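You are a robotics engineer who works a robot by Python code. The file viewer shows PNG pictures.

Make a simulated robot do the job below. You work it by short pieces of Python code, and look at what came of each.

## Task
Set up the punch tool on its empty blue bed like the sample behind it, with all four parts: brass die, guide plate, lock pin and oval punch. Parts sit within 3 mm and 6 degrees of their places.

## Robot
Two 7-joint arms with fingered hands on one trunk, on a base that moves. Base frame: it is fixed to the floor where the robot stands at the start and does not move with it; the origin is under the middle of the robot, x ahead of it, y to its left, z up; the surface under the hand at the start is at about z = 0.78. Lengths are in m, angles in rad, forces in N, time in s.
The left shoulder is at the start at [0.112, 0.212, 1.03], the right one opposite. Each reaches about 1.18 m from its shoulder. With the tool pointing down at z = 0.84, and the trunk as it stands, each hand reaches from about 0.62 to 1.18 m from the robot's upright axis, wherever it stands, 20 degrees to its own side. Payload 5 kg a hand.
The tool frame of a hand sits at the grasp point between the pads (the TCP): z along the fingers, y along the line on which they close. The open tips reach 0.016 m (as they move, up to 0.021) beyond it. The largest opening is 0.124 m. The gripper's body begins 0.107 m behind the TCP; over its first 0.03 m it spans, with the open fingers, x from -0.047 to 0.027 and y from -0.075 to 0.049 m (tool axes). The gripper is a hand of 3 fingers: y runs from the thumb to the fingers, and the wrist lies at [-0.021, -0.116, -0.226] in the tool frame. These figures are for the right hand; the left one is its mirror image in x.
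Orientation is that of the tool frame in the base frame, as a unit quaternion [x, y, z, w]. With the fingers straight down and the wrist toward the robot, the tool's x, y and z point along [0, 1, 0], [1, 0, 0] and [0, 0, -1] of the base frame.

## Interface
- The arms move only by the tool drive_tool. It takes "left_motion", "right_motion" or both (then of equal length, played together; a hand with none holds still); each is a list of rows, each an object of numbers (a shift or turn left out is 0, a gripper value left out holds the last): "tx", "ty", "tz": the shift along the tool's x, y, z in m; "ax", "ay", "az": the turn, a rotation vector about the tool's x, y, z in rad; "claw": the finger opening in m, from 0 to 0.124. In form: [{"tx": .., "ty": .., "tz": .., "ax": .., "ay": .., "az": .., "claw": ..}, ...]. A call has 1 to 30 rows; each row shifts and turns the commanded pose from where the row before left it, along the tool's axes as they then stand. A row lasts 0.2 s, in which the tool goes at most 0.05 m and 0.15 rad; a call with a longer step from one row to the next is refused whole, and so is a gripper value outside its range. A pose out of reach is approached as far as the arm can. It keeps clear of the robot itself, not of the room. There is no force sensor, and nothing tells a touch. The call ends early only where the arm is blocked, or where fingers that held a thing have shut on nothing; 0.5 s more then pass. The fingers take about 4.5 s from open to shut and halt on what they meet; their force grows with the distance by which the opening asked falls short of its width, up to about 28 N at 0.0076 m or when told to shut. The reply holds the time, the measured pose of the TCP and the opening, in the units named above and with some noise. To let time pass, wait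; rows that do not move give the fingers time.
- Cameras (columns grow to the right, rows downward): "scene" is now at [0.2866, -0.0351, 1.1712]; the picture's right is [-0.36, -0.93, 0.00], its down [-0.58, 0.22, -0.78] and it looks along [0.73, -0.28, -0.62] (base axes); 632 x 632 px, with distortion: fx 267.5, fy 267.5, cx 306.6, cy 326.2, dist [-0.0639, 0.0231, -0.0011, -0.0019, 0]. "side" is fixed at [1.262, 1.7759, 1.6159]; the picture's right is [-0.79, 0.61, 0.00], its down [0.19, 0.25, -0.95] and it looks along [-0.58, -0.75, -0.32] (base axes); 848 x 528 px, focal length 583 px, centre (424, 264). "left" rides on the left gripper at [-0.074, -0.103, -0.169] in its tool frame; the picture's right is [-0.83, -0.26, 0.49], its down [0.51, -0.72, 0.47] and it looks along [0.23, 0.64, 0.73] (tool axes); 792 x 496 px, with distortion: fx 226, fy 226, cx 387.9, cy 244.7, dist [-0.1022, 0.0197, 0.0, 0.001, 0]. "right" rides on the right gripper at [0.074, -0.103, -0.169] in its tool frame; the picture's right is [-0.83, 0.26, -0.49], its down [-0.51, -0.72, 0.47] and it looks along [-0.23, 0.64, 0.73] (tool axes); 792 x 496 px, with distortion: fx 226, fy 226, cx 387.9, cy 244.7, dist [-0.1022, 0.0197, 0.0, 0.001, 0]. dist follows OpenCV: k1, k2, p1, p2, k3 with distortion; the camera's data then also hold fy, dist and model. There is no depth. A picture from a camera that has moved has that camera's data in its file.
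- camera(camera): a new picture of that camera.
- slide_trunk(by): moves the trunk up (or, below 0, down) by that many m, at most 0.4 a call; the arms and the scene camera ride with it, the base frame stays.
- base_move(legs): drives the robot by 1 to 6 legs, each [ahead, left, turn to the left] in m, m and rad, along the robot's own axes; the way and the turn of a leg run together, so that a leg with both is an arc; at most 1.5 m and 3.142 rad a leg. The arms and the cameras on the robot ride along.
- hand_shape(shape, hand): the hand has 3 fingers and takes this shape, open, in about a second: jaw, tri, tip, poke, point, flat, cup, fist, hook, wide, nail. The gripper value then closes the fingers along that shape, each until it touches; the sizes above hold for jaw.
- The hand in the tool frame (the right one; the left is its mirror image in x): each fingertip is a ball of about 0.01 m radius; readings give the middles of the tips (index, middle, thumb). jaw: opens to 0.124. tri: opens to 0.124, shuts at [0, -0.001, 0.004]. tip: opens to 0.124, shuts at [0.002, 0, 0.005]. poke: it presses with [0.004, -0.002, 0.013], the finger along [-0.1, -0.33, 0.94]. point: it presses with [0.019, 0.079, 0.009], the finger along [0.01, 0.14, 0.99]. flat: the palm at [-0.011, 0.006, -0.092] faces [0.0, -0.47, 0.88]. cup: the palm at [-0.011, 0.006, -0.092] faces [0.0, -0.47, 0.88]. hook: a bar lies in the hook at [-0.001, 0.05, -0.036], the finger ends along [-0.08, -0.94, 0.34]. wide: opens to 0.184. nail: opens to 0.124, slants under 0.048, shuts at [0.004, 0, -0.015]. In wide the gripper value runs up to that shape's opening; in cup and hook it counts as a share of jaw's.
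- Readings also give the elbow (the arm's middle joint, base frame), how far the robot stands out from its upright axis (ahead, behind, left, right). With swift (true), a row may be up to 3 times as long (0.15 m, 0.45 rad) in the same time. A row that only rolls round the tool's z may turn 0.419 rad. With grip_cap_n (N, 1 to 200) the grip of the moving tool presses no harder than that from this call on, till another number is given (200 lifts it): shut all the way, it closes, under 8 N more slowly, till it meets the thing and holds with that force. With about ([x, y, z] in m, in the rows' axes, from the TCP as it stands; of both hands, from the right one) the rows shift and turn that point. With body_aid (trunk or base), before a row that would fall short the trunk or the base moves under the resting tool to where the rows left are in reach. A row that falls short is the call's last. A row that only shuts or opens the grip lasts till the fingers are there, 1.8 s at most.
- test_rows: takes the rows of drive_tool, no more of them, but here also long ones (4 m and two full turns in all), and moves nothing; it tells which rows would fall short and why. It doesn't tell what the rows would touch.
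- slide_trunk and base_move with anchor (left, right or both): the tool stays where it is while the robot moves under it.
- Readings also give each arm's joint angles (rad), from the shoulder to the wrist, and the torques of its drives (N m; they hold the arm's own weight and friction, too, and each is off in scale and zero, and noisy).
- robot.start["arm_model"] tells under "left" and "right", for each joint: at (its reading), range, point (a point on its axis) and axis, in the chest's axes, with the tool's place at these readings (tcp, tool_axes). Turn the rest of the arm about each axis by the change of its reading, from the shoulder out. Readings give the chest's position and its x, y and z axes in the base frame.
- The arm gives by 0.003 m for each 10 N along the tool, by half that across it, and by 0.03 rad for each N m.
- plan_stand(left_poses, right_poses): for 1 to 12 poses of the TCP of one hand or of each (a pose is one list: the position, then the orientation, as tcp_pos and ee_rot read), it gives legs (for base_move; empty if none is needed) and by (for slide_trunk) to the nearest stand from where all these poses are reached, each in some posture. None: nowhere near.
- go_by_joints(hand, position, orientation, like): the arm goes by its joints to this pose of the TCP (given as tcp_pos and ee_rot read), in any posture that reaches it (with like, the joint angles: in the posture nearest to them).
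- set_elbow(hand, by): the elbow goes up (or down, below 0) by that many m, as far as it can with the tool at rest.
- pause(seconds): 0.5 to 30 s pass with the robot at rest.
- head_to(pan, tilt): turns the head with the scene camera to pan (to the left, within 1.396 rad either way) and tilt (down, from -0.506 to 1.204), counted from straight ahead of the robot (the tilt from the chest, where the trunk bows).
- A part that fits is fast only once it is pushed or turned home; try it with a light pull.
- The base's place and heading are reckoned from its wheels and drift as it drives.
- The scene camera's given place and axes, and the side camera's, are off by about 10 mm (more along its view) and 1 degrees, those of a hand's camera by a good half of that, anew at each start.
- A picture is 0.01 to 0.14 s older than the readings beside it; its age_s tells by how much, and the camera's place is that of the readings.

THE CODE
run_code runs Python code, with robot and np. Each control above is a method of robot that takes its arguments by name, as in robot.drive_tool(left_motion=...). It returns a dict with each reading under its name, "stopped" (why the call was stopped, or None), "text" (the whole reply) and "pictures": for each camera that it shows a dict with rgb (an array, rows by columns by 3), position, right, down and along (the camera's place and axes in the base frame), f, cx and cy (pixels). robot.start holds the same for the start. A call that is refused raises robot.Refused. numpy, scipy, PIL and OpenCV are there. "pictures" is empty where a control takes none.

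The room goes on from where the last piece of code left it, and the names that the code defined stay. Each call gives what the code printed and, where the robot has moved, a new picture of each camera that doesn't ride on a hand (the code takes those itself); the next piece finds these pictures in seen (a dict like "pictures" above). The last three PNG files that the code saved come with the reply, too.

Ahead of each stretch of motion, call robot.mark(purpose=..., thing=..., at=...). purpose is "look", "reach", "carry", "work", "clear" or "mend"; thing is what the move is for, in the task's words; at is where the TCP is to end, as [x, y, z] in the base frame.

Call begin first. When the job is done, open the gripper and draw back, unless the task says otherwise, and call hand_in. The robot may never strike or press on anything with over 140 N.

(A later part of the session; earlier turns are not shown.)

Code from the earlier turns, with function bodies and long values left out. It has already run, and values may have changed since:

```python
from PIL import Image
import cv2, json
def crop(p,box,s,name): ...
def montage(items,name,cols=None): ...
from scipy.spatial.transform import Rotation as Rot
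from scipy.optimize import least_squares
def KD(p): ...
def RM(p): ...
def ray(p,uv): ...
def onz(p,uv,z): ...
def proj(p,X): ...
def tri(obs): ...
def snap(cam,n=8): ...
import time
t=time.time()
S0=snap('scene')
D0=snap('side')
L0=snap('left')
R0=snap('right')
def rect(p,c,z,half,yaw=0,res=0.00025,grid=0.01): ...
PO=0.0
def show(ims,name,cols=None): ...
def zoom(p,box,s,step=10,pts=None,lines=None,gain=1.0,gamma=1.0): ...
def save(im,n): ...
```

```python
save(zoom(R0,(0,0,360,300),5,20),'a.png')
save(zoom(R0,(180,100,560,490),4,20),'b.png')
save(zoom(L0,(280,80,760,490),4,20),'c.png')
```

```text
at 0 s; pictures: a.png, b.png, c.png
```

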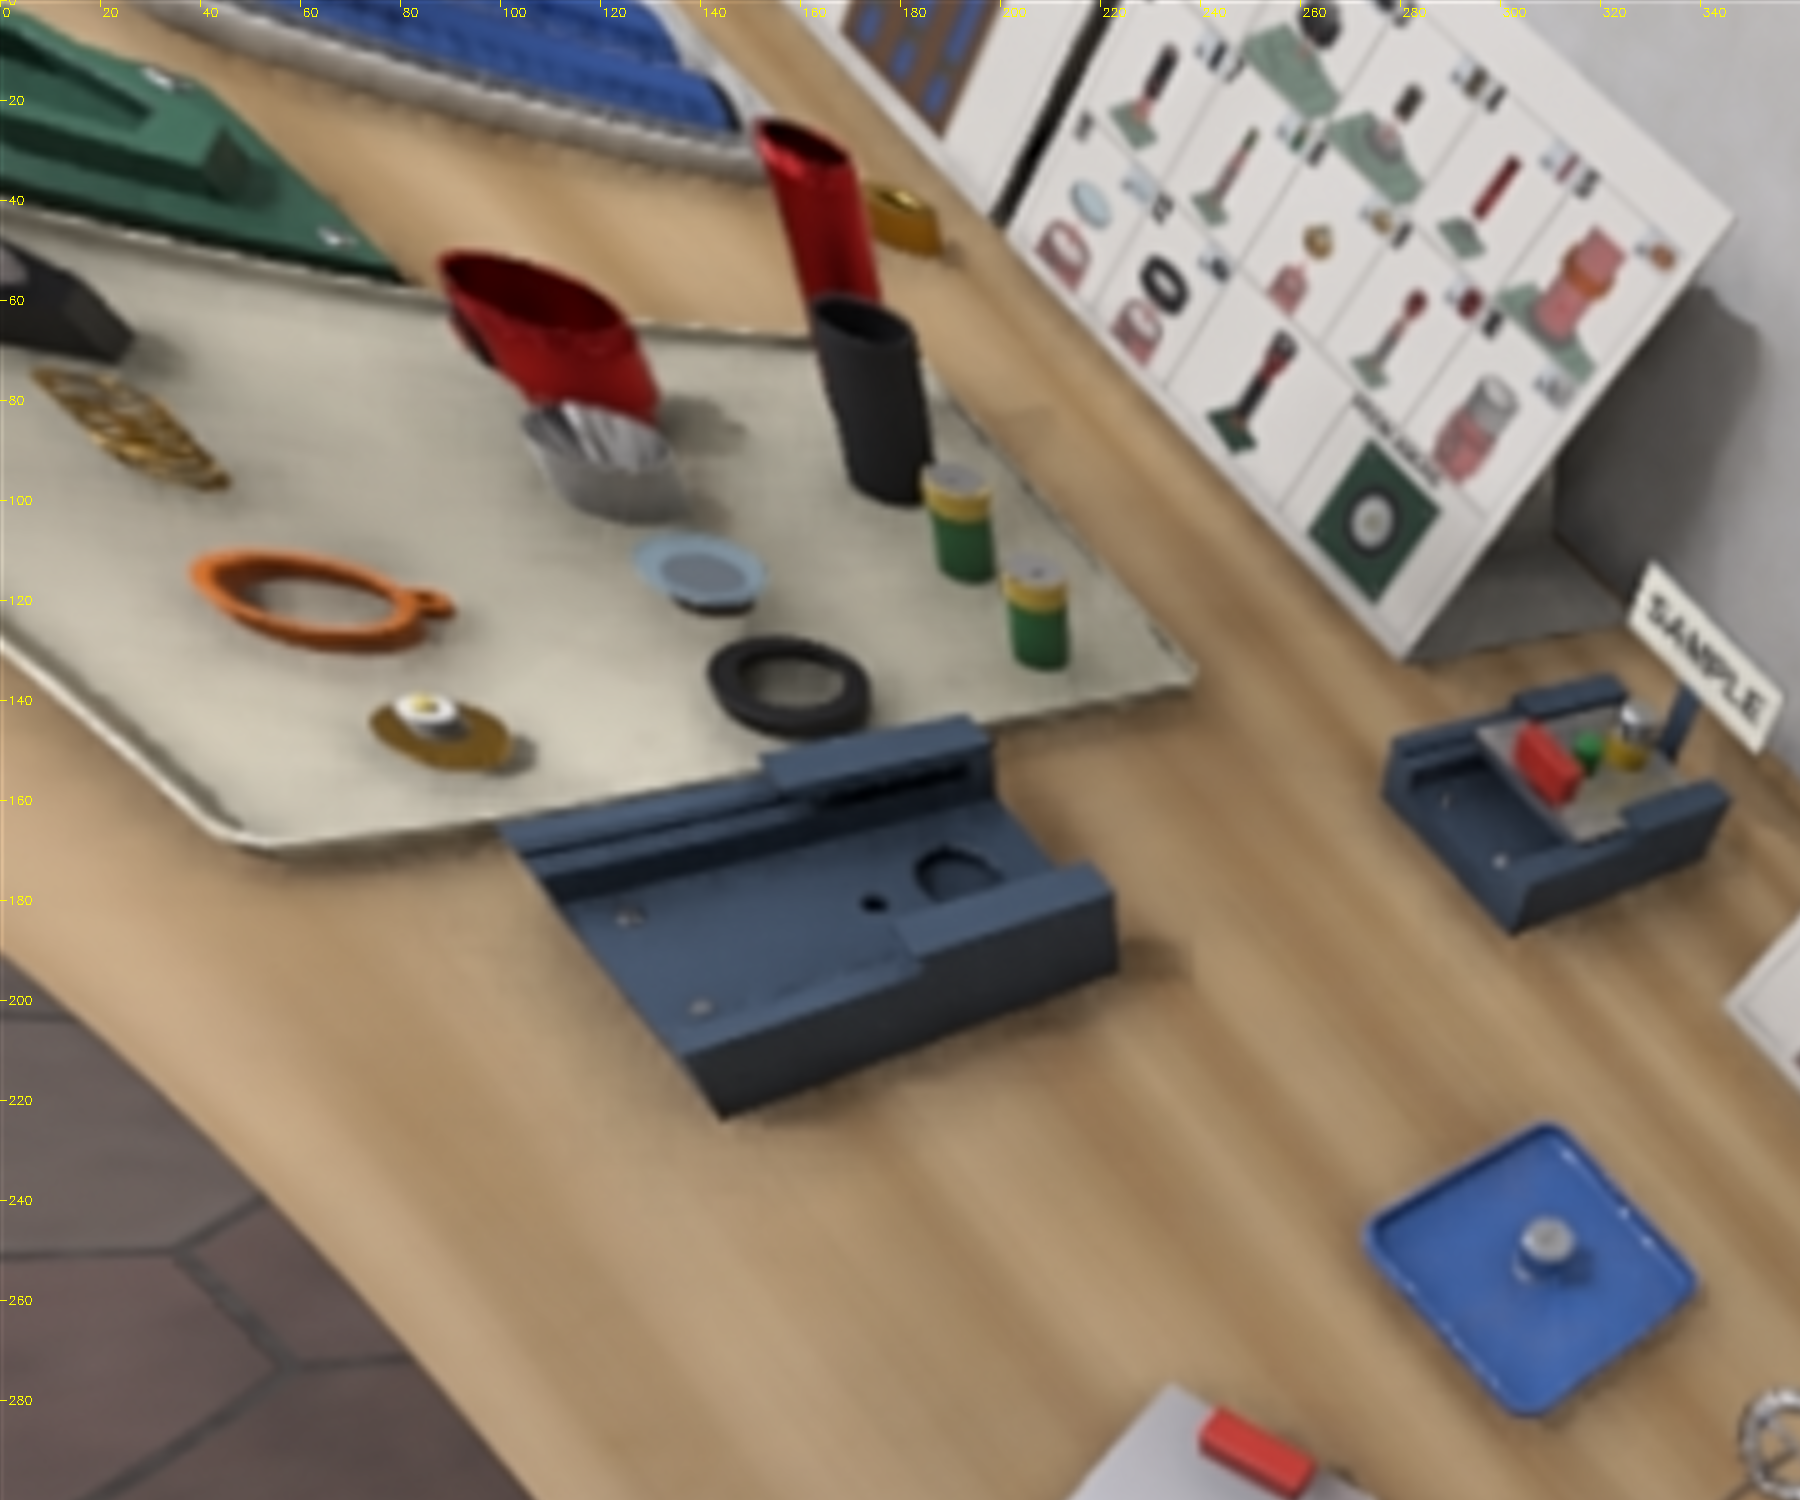

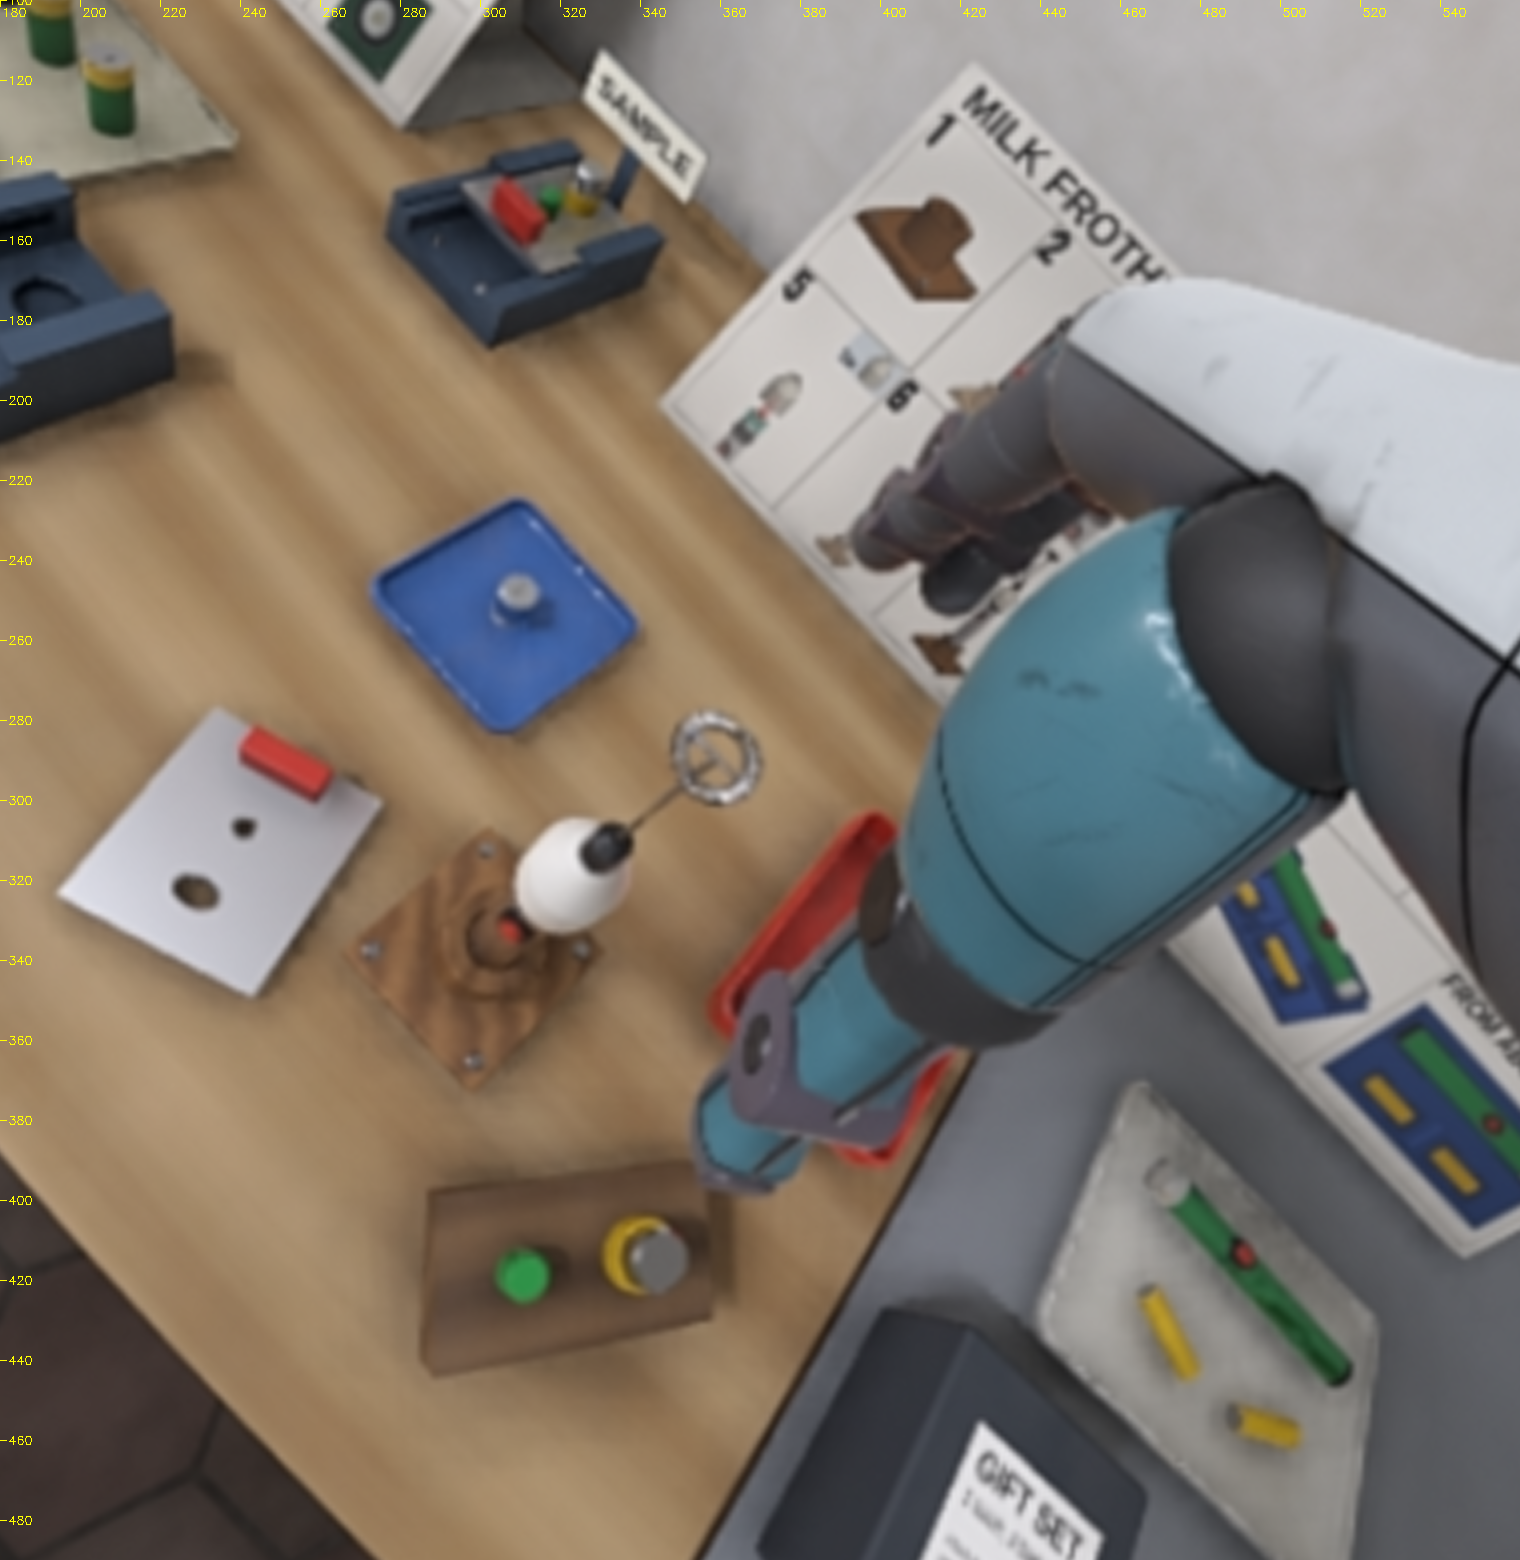

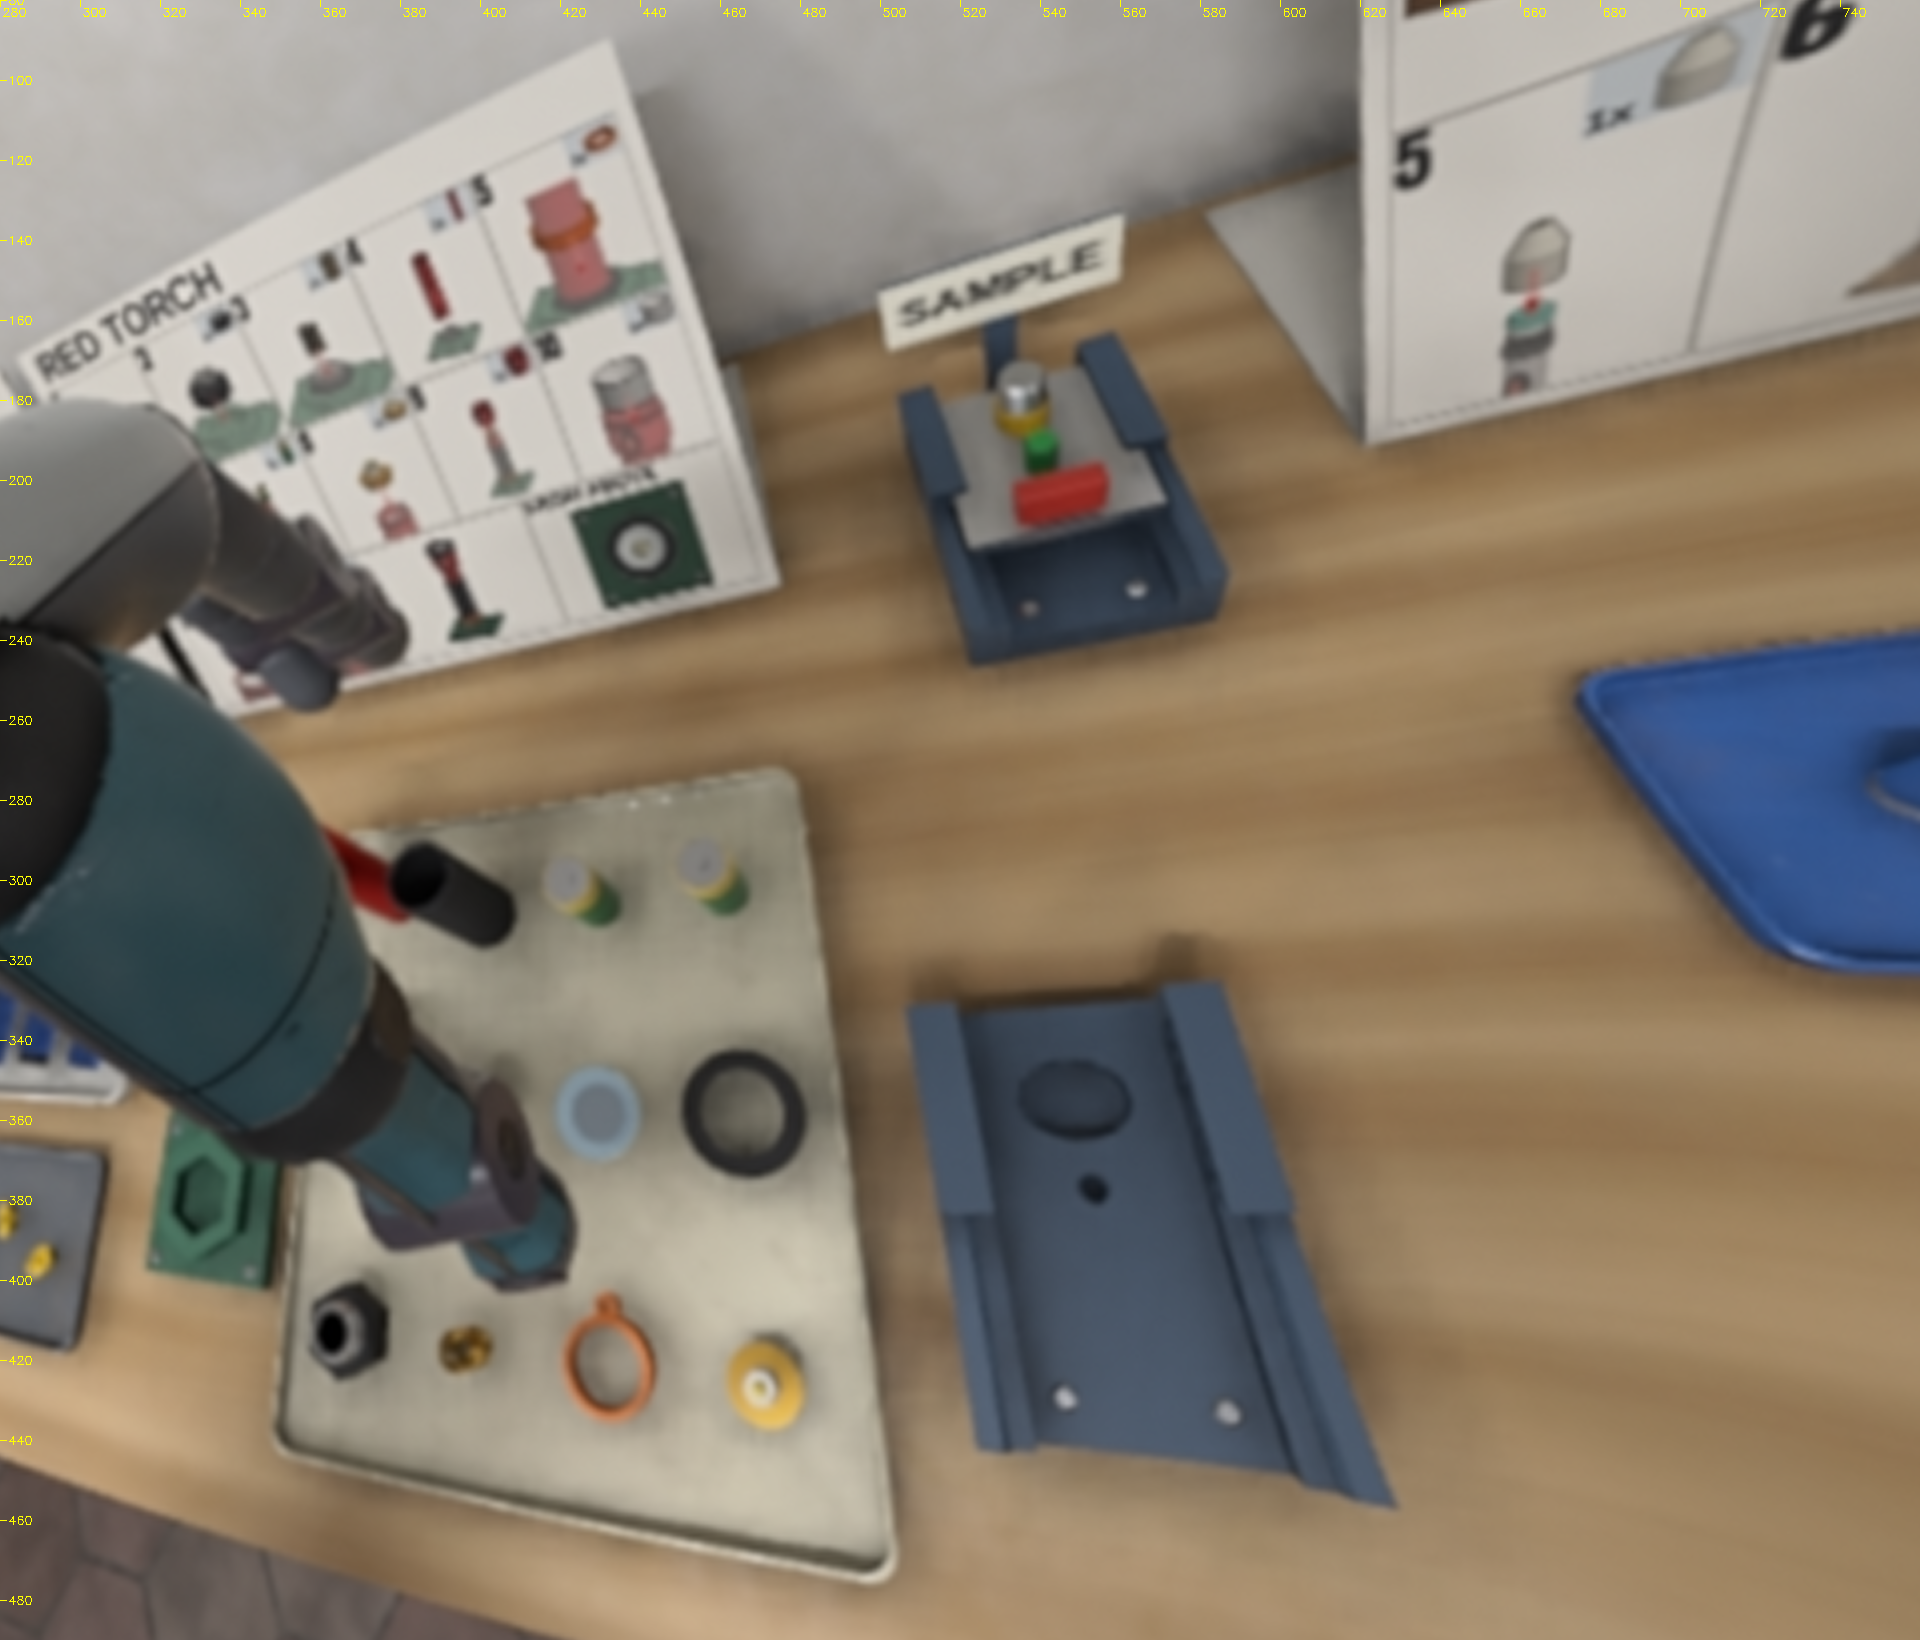

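```python
V={'S0':S0,'D0':D0,'L0':L0,'R0':R0}
for p in V.values(): p['stand']=0
OBS={}
def add(view,org,s,d):
    for k,q in d.items(): OBS.setdefault(k,{})[view]=np.array(org)+np.array(q)/s
add('S0',(0,170),5,dict(tTR=(1104,56),tBR=(1133,583),gC=(1012,510),gTL=(951,451),gTR=(1066,450),gBR=(1073,566),gBL=(960,571),sTL=(1267,338),sTR=(1456,337),sBR=(1457,402),sBL=(1274,403),bat1=(786,690),bat2=(923,688),blk=(621,637),red=(482,551),led=(753,1077),ph=(1151,939),scL=(1050,1068),scR=(1180,1066),bFL=(1043,778),bFR=(1297,774),bNL=(942,1063),bNR=(1252,1063),bNRb=(1265,1133),g1=(240,934),g2=(100,1066),g3=(76,936),die=(387,627),brBR=(327,581)))
add('S0',(312,170),5,dict(fTL=(43,47),fBL=(50,573),pA=(165,994),pB=(351,936),pC=(492,1109),pD=(285,1184),f1=(456,897),f2=(505,1015),f3=(668,1009),whisk=(801,279),pin=(940,1012),punch=(990,914),motor=(213,732),gb=(1274,667),giBR=(1422,560),gbBL=(1118,531),gbBR=(1402,528)))
add('D0',(0,180),5,dict(tTR=(216,479),tBR=(579,857),gC=(506,852),gTL=(449,836),gTR=(478,786),gBR=(559,868),gBL=(533,921),sTR=(476,574),sBL=(452,697),fTL=(345,344),bat2=(872,787),blk=(848,835),red=(786,824),scR=(1224,695),bFL=(1001,716),bFR=(1009,657),bNR=(1241,650),g1=(1070,1041),g2=(1209,1021),g3=(1066,1110),pD=(1281,579),whisk=(1103,197),pin=(1236,429),punch=(1191,404),die=(551,1184),brBR=(354,1325)))
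add('R0',(0,0),5,dict(tTR=(1736,216),tBR=(1400,657),gC=(1373,521),gTL=(1373,438),gTR=(1440,511),gBR=(1376,605),gBL=(1308,532),sTL=(1653,561),sTR=(1785,699),sBR=(1757,753),sBL=(1627,619),bat1=(957,478),bat2=(1036,571),blk=(862,319),red=(803,143),led=(423,704),ph=(874,904),scL=(629,916),scR=(700,1008),bFL=(968,715),bFR=(1113,890),bNL=(497,825),bNR=(686,1056),bNRb=(722,1120),g1=(337,238),g3=(160,78),die=(897,198),brBR=(941,139)))
add('R0',(180,100),4,dict(fTL=(973,61),fBL=(659,403),pA=(217,706),pB=(384,801),pC=(252,997),pD=(57,892),f1=(486,851),f2=(370,949),f3=(472,1061),whisk=(716,758),pin=(524,1276),punch=(658,1259),motor=(518,592),gb=(1244,1252),giBR=(1466,1256),gbBL=(1322,1067),gbBR=(1476,1229)))
add('L0',(280,80),4,dict(tTR=(610,38),tBR=(780,585),gC=(642,547),gTL=(571,512),gTR=(681,480),gBR=(714,583),gBL=(606,609),sTL=(878,293),sTR=(1124,212),sBR=(1121,277),sBL=(888,351),fBL=(1366,443),bat1=(568,877),bat2=(702,861),blk=(418,877),led=(760,1388),ph=(1094,1189),scL=(1065,1398),scR=(1228,1413),bFL=(907,1004),bFR=(1221,982),bNL=(979,1450),bNR=(1399,1509),g2=(250,1272),g3=(175,1130)))
CAMS=['scene','side','left','right']
MNT={c:np.zeros(6) for c in CAMS}
def ortho(R):
    u,s,vt=np.linalg.svd(R); return u@vt
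def cal(p,m=None,dv=None):
    m=MNT[p['cam']] if m is None else m
    if dv is not None: m=m+dv
    R=ortho(RM(p)); q=dict(p)
    q['position']=p['position']+R@m[:3]; R2=R@Rot.from_rotvec(m[3:]).as_matrix()
    q['right'],q['down'],q['along']=R2.T
    return q
LEVEL=[['pA','pB','pC','pD'],['f1','f2','f3'],['g1','g2','g3'],['scL','scR'],['bFL','bFR'],['bNL','bNR'],['bat1','bat2'],['tBR','fBL','giBR'],['tTR','fTL']]
PT={}
def BA(verbose=True):
    names=[k for k in OBS if len(OBS[k])>=2]
    X0=np.array([tri([(cal(V[v]),uv) for v,uv in OBS[k].items()])[0] for k in names])
    vs=list(V); idx={k:i for i,k in enumerate(names)}
    per={v:([idx[k] for k in names if v in OBS[k]],np.array([OBS[k][v] for k in names if v in OBS[k]])) for v in vs}
    sig={'scene':[.007,.007,.012,.012,.012,.012],'side':[.007,.007,.012,.012,.012,.012],'left':[.004,.004,.006,.007,.007,.007],'right':[.004,.004,.006,.007,.007,.007]}
    nv=len(vs)
    def f(x,det=False):
        M=x[:24].reshape(4,6); DV=x[24:24+6*nv].reshape(nv,6); X=x[24+6*nv:].reshape(-1,3); r=[];d={}
        for j,v in enumerate(vs):
            i,uv=per[v]
            if len(i):
                e=proj(cal(V[v],M[CAMS.index(V[v]['cam'])],DV[j]),X[i])-uv; d[v]=(i,e); r.append(e.ravel()/0.4)
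            r.append(DV[j]/np.array([.0003]*3+[.001]*3))
        for j,c in enumerate(CAMS): r.append(M[j]/sig[c])
        for g in LEVEL:
            z=X[[idx[k] for k in g if k in idx],2]; r.append((z-z.mean())/0.0005)
        return d if det else np.concatenate(r)
    x0=np.r_[np.concatenate([MNT[c] for c in CAMS]),np.zeros(6*nv),X0.ravel()]
    s=least_squares(f,x0,loss='soft_l1',f_scale=2,x_scale=0.001)
    C=np.linalg.inv(s.jac.T@s.jac); sd=np.sqrt(np.diag(C))
    for j,c in enumerate(CAMS):
        MNT[c]=s.x[6*j:6*j+6]; print(c,MNT[c],sd[6*j:6*j+6])
    for j,v in enumerate(vs): V[v]['dv']=s.x[24+6*j:30+6*j]
    X=s.x[24+6*nv:].reshape(-1,3); SD=sd[24+6*nv:].reshape(-1,3)
    for k in names: PT[k]=X[idx[k]]
    for v,(i,e) in f(s.x,True).items():
        print(v,'rms',np.sqrt((e**2).mean()).round(2),[(names[a],b.round(1)) for a,b in zip(i,e) if np.abs(b).max()>0.9])
    if verbose:
        for k in names:
            if verbose is True or k in verbose: print(k,PT[k],SD[idx[k]])
BA()
```

```text
scene [ 0.0025 -0.0057 -0.0195  0.001   0.0061  0.0146] [0.0029 0.0031 0.0041 0.0042 0.0031 0.0026]
side [ 0.0038  0.0037  0.0058  0.0021  0.0092 -0.001 ] [0.0061 0.0053 0.0109 0.0026 0.0032 0.0044]
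left [-0.0007 -0.0009  0.0017 -0.0004  0.0009 -0.002 ] [0.0028 0.0028 0.0037 0.0043 0.0032 0.0033]
right [-0.0004  0.0005  0.0027  0.0051  0.0032  0.0047] [0.003  0.003  0.004  0.0035 0.0037 0.0028]
S0 rms 0.23 []
D0 rms 0.3 [('blk', array([-1. , -0.2])), ('bFL', array([-0.2,  1.2]))]
L0 rms 0.18 []
R0 rms 0.17 []
tTR [ 1.1476 -0.1196  1.0485] [0.0047 0.0032 0.0041]
tBR [ 1.0084 -0.066   0.7896] [0.0045 0.0032 0.0045]
gC [ 1.0534 -0.0098  0.8285] [0.0046 0.0032 0.0044]
gTL [1.0821 0.0152 0.8575] [0.0046 0.0032 0.0043]
gTR [ 1.0566 -0.0471  0.8576] [0.0046 0.0032 0.0043]
gBR [ 1.0253 -0.0354  0.7993] [0.0045 0.0032 0.0044]
gBL [1.0507 0.0279 0.7984] [0.0046 0.0032 0.0044]
sTL [ 1.0487 -0.1727  0.9087] [0.0047 0.0032 0.0043]
sTR [ 1.0094 -0.276   0.9079] [0.0044 0.0034 0.0043]
sBR [ 1.0078 -0.2754  0.8698] [0.0046 0.0034 0.0045]
sBL [ 1.0476 -0.1715  0.8695] [0.0045 0.0032 0.0044]
bat1 [0.8875 0.1067 0.8359] [0.0041 0.0031 0.0041]
bat2 [0.8631 0.0441 0.8357] [0.004  0.003  0.0041]
blk [0.9095 0.1696 0.8678] [0.0041 0.0032 0.004 ]
red [0.9466 0.2185 0.9047] [0.0042 0.0034 0.0039]
led [0.667  0.1189 0.8077] [0.0037 0.0031 0.0041]
ph [ 0.6883 -0.0294  0.804 ] [0.0038 0.0029 0.0041]
scL [0.6338 0.0168 0.8054] [0.0037 0.0029 0.0041]
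scR [ 0.6166 -0.0274  0.8056] [0.0037 0.0029 0.0041]
bFL [ 0.77   -0.0035  0.8358] [0.0038 0.0029 0.004 ]
bFR [ 0.7307 -0.104   0.8358] [0.0038 0.0029 0.004 ]
bNL [0.6311 0.0499 0.8251] [0.0036 0.0029 0.004 ]
bNR [ 0.5922 -0.0517  0.8245] [0.0037 0.0029 0.004 ]
bNRb [ 0.5924 -0.0511  0.7847] [0.0038 0.0029 0.0043]
g1 [0.8499 0.3404 0.7935] [0.0042 0.0038 0.0041]
g2 [0.7821 0.3666 0.7937] [0.004  0.0038 0.0041]
g3 [0.8744 0.4075 0.7937] [0.0043 0.004  0.0041]
die [1.1005 0.339  0.8048] [0.0049 0.0039 0.0043]
brBR [1.1939 0.3964 0.7978] [0.0052 0.0042 0.0044]
fTL [ 1.0468 -0.3847  1.0483] [0.0046 0.0036 0.0041]
fBL [ 0.9067 -0.3323  0.7897] [0.0043 0.0035 0.0045]
pA [ 0.5847 -0.2361  0.7924] [0.0039 0.003  0.0043]
pB [ 0.5821 -0.3227  0.7925] [0.004  0.0032 0.0043]
pC [ 0.4857 -0.319   0.7927] [0.0039 0.0032 0.0043]
pD [ 0.4891 -0.2322  0.7926] [0.0038 0.003  0.0043]
f1 [ 0.5818 -0.3756  0.7956] [0.004  0.0034 0.0044]
f2 [ 0.5205 -0.3514  0.7956] [0.004  0.0033 0.0044]
f3 [ 0.4968 -0.4127  0.7957] [0.004  0.0035 0.0044]
whisk [ 0.5403 -0.3949  1.0672] [0.0037 0.0033 0.0036]
pin [ 0.4316 -0.4569  0.8416] [0.0041 0.0036 0.0043]
punch [ 0.4513 -0.4998  0.8554] [0.0041 0.0038 0.0043]
motor [ 0.7047 -0.3244  0.8137] [0.0042 0.0033 0.0045]
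gb [ 0.5419 -0.8697  0.8143] [0.0048 0.0071 0.0053]
giBR [ 0.5993 -1.1474  0.7896] [0.0054 0.0086 0.0045]
gbBL [ 0.6787 -0.9576  0.8088] [0.0055 0.0088 0.0059]
gbBR [ 0.6143 -1.1341  0.8076] [0.0057 0.0113 0.0063]
at 0 s; pictures: none, as the robot has not moved
```

```python
def C(v):
    p=V[v]; return cal(p,None,p.get('dv'))
show([rect(C(v),(1.1005,0.339),0.805,0.05,0,0.00016) for v in ('S0','D0','R0')],'a.png')
show([rect(C(v),(1.1005,0.339),0.795,0.2,0,0.0005,0.05) for v in ('S0','D0')],'b.png')
show([rect(C(v),(0.4513,-0.4998),0.8554,0.03,0,0.0001) for v in ('S0','R0')]+[rect(C(v),(0.4316,-0.4569),0.8416,0.03,0,0.0001) for v in ('S0','R0')],'c.png',2)
AM=robot.start['arm_model']
def chest(r): return np.array(r['chest position']),np.array(r['chest axes']).T
CH=chest(robot.start)
def fk(h,q,ch=None):
    m=AM[h]; R=np.eye(3); t=np.zeros(3); pts=[]
    for i in range(7):
        p=np.array(m['point'][i]); pts.append(R@p+t)
        a=np.array(m['axis'][i]); Ri=Rot.from_rotvec(a/np.linalg.norm(a)*(q[i]-m['at'][i])).as_matrix()
        t=R@(p-Ri@p)+t; R=R@Ri
    c,Rc=ch or CH
    return c+Rc@(R@np.array(m['tcp'])+t),Rc@R@np.array(m['tool_axes']).T,np.array(pts)@Rc.T+c
for h in ('left','right'): print(fk(h,robot.start[h+'_joint angles']))
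RD=np.array([[0,1,0],[1,0,0],[0,0,-1.]]).T
def Rz(a): return Rot.from_rotvec([0,0,a]).as_matrix()
def ori(yawdeg,pitch=0,roll=0): return Rz(np.radians(yawdeg))@RD@Rot.from_rotvec([np.radians(pitch),0,0]).as_matrix()@Rot.from_rotvec([0,np.radians(roll),0]).as_matrix()
def ik(h,p,R,q0,ch=None,w=0.003):
    lo,hi=np.array(AM[h]['range']).T
    def f(q):
        a,b,_=fk(h,q,ch); return np.r_[a-p,0.3*Rot.from_matrix(ortho(b@R.T)).as_rotvec(),w*(q-q0)]
    s=least_squares(f,np.clip(q0,lo+1e-3,hi-1e-3),bounds=(lo,hi),max_nfev=60)
    return s.x,np.linalg.norm(s.fun[:6])
def pose(p,R): return list(map(float,p))+list(map(float,Rot.from_matrix(R).as_quat()))
for yaw in (178,-2,88,-92):
    for h in ('left','right'):
        r=robot.plan_stand(**{h+'_poses':[pose([0.572,-0.279,0.81],ori(yaw)),pose([0.61,0.0,0.84],ori(yaw+161)),pose([0.66,-0.02,0.84],ori(yaw+161))]}); print(h,yaw,r['text'])
```

```text
(array([0.801 , 0.0774, 1.0785]), array([[ 0.0002,  1.    , -0.0013],
       [ 1.    , -0.0003,  0.0005],
       [ 0.0006, -0.0013, -1.    ]]), array([[0.1132, 0.1283, 1.0294],
       [0.1132, 0.2121, 1.0294],
       [0.2423, 0.2727, 1.0126],
       [0.5569, 0.3918, 0.9978],
       [0.6214, 0.3054, 1.096 ],
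       [0.6855, 0.0987, 1.3042],
       [0.7185, 0.0987, 1.2602]]))
(array([ 0.5499, -0.4237,  1.0771]), array([[ 0.0002,  1.    , -0.0003],
       [ 1.    , -0.0001,  0.0008],
       [ 0.0009, -0.0003, -1.    ]]), array([[ 0.1132, -0.1276,  1.0294],
       [ 0.1132, -0.2113,  1.0294],
       [ 0.0815, -0.3386,  1.0876],
       [ 0.0399, -0.6369,  1.2384],
       [ 0.1747, -0.5936,  1.273 ],
       [ 0.4342, -0.4453,  1.3027],
       [ 0.4672, -0.4452,  1.2588]]))
left 178 legs: [[0.075, 0.0, 0.0]]
by: 0.0
right 178 legs: []
by: 0.0
left -2 legs: []
by: 0.0
right -2 legs: []
by: 0.0
left 88 legs: []
by: 0.0
right 88 legs: []
by: 0.1
left -92 legs: []
by: 0.0
right -92 legs: []
by: 0.0
at 0 s; pictures: scene, side, a.png, b.png, c.png
```

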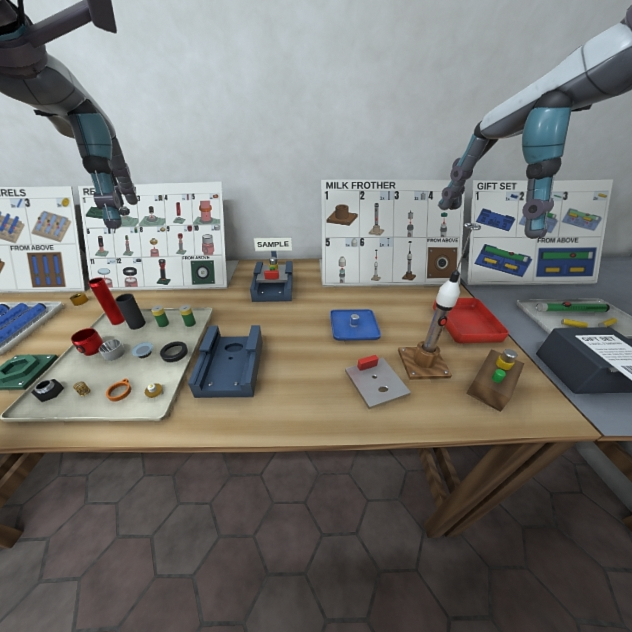

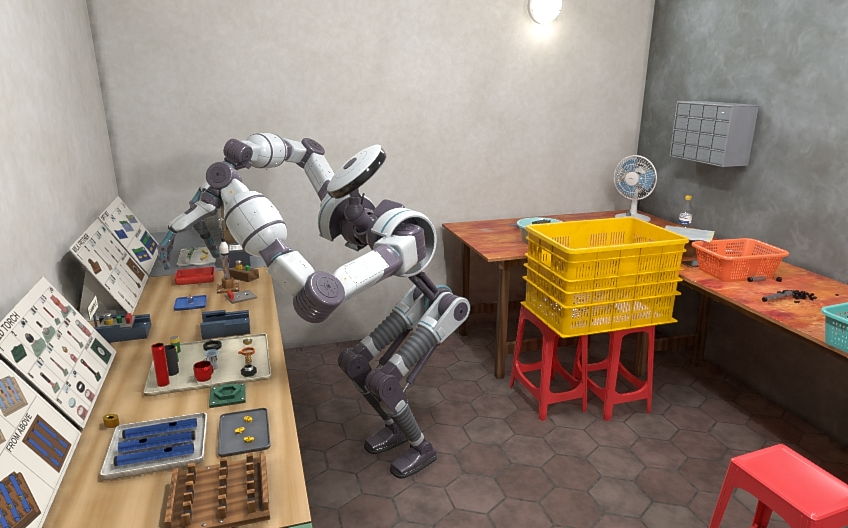

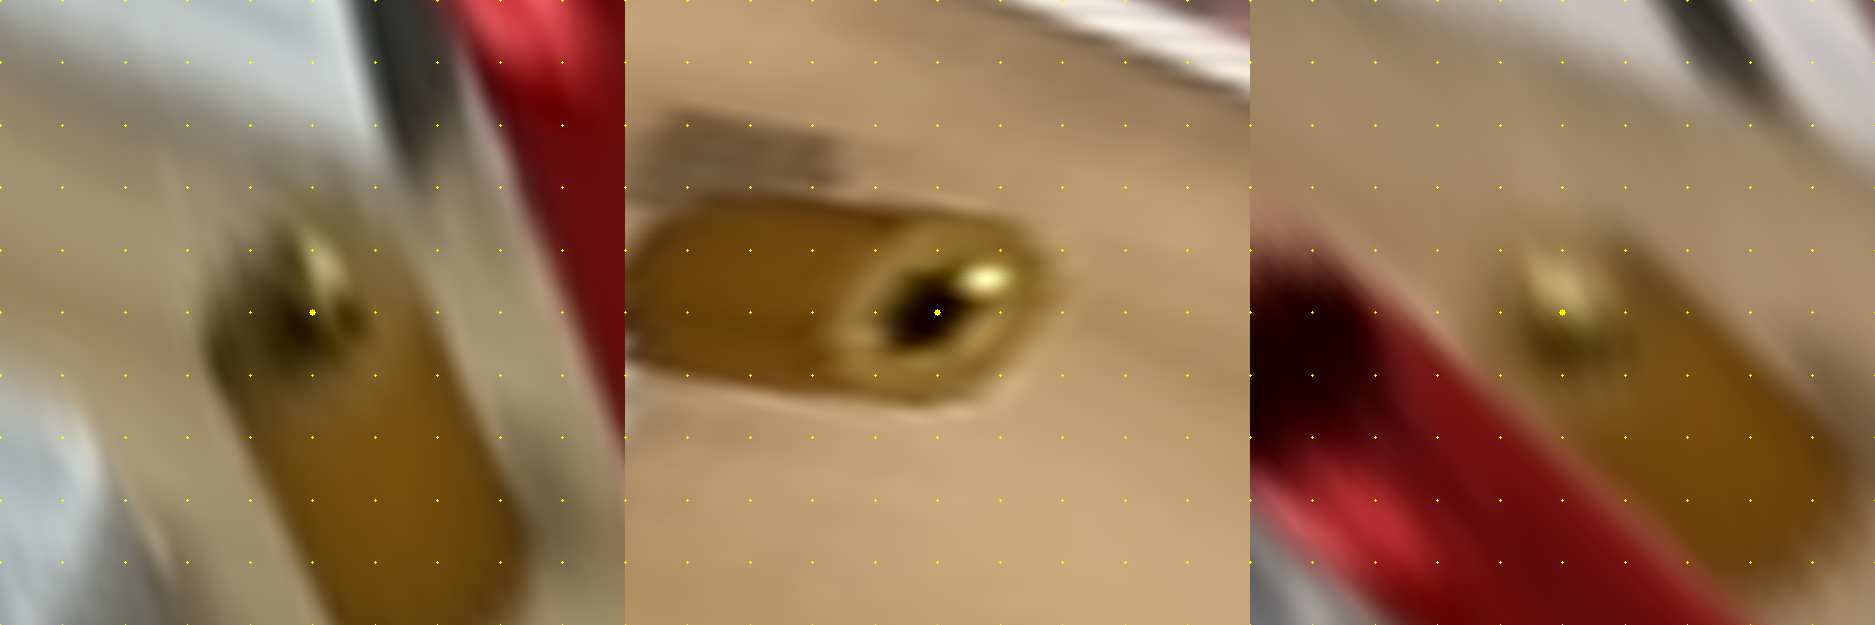

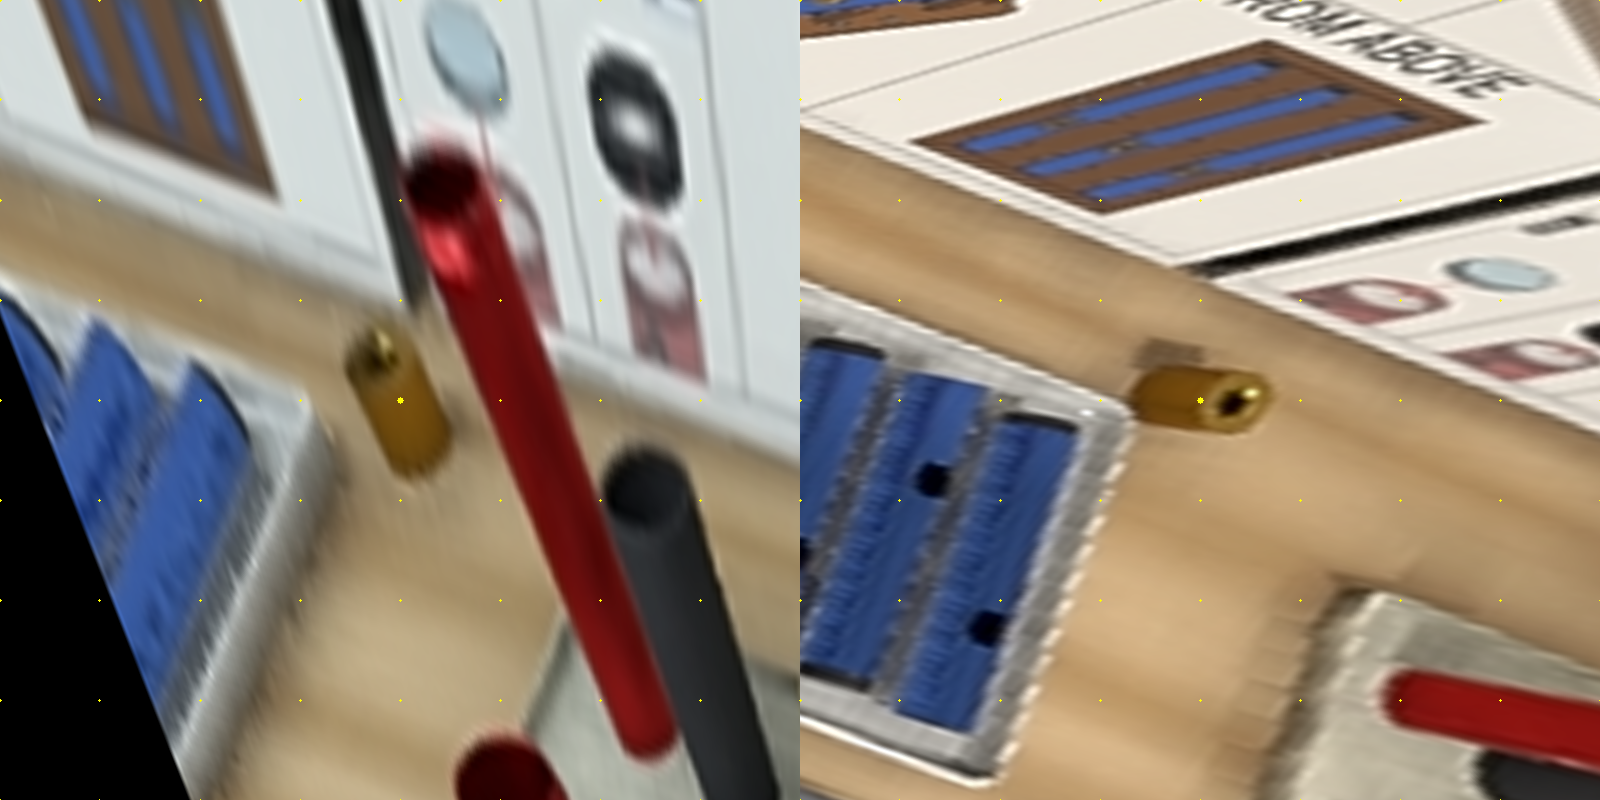

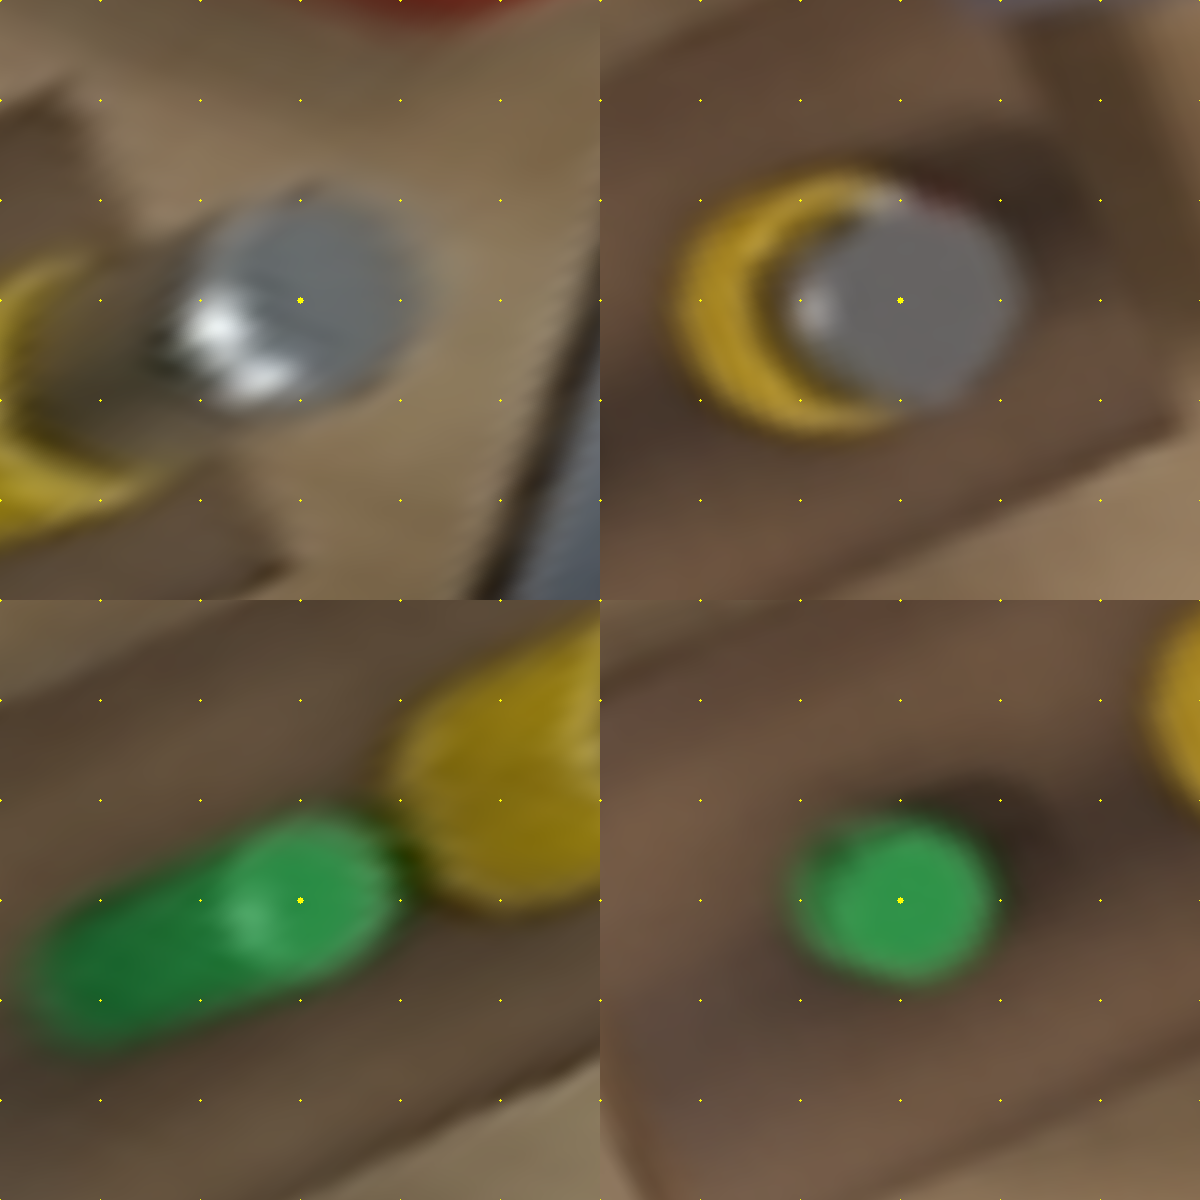

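```python
def state(h,r): return np.array(r[h+'_tcp_pos']),Rot.from_quat(r[h+'_ee_rot']).as_matrix()
def rows_from(p,R,way):
    out=[]
    for w in way:
        p1,R1=np.array(w[0],float),w[1]
        t=R.T@(p1-p); a=Rot.from_matrix(R.T@R1).as_rotvec()
        d=dict(zip(('tx','ty','tz','ax','ay','az'),map(float,np.r_[t,a])))
        if len(w)>2 and w[2] is not None: d['claw']=float(w[2])
        out.append(d); p,R=p1,R1
    return out
pl,Rl=state('left',robot.start); pr,Rr=state('right',robot.start)
way=[([1.05,0.32,0.98],ori(30)),([1.1,0.339,0.88],ori(35)),([1.1,0.339,0.80],ori(35)),([1.08,0.339,0.97],ori(35)),([0.75,0,0.95],ori(-21)),([0.718,-0.041,0.82],ori(-21)),([0.718,-0.041,0.9],ori(-21)),([0.65,-0.16,0.9],ori(-100)),([0.572,-0.279,0.88],ori(-182)),([0.572,-0.279,0.81],ori(-182)),([0.572,-0.279,0.88],ori(-182)),([0.6,-0.14,0.88],ori(-100)),([0.598,0.004,0.88],ori(-21)),([0.598,0.004,0.84],ori(-21)),([0.665,-0.021,0.84],ori(-21))]
r=robot.test_rows(left_motion=rows_from(pl,Rl,way)); print(r)
way=[([0.45,-0.52,1.1],ori(40)),([0.43,-0.457,0.92],ori(60)),([0.43,-0.457,0.84],ori(60)),([0.43,-0.457,0.92],ori(60)),([0.43,-0.3,0.92],ori(69)),([0.688,-0.03,0.92],ori(69)),([0.688,-0.03,0.84],ori(69))]
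r=robot.test_rows(right_motion=rows_from(pr,Rr,way)); print(r)
print(S0['r'])
```

```text
{'stopped': None, 'text': 'every row is in reach\nleft fingertips at the last pose, as now bent (base frame): [[0.729, -0.055, 0.836], [0.738, -0.032, 0.835], [0.598, 0.004, 0.838]]', 'every row is in reach': '', 'left fingertips at the last pose, as now bent (base frame)': [[0.729, -0.055, 0.836], [0.738, -0.032, 0.835], [0.598, 0.004, 0.838]], 'pictures': {}}
{'stopped': None, 'text': 'every row is in reach\nright fingertips at the last pose, as now bent (base frame): [[0.705, 0.041, 0.836], [0.729, 0.033, 0.835], [0.662, -0.096, 0.837]]', 'every row is in reach': '', 'right fingertips at the last pose, as now bent (base frame)': [[0.705, 0.041, 0.836], [0.729, 0.033, 0.835], [0.662, -0.096, 0.837]], 'pictures': {}}
{'stopped': None, 'text': 'taken', 'taken': ''}
at 0 s; pictures: scene, side
```

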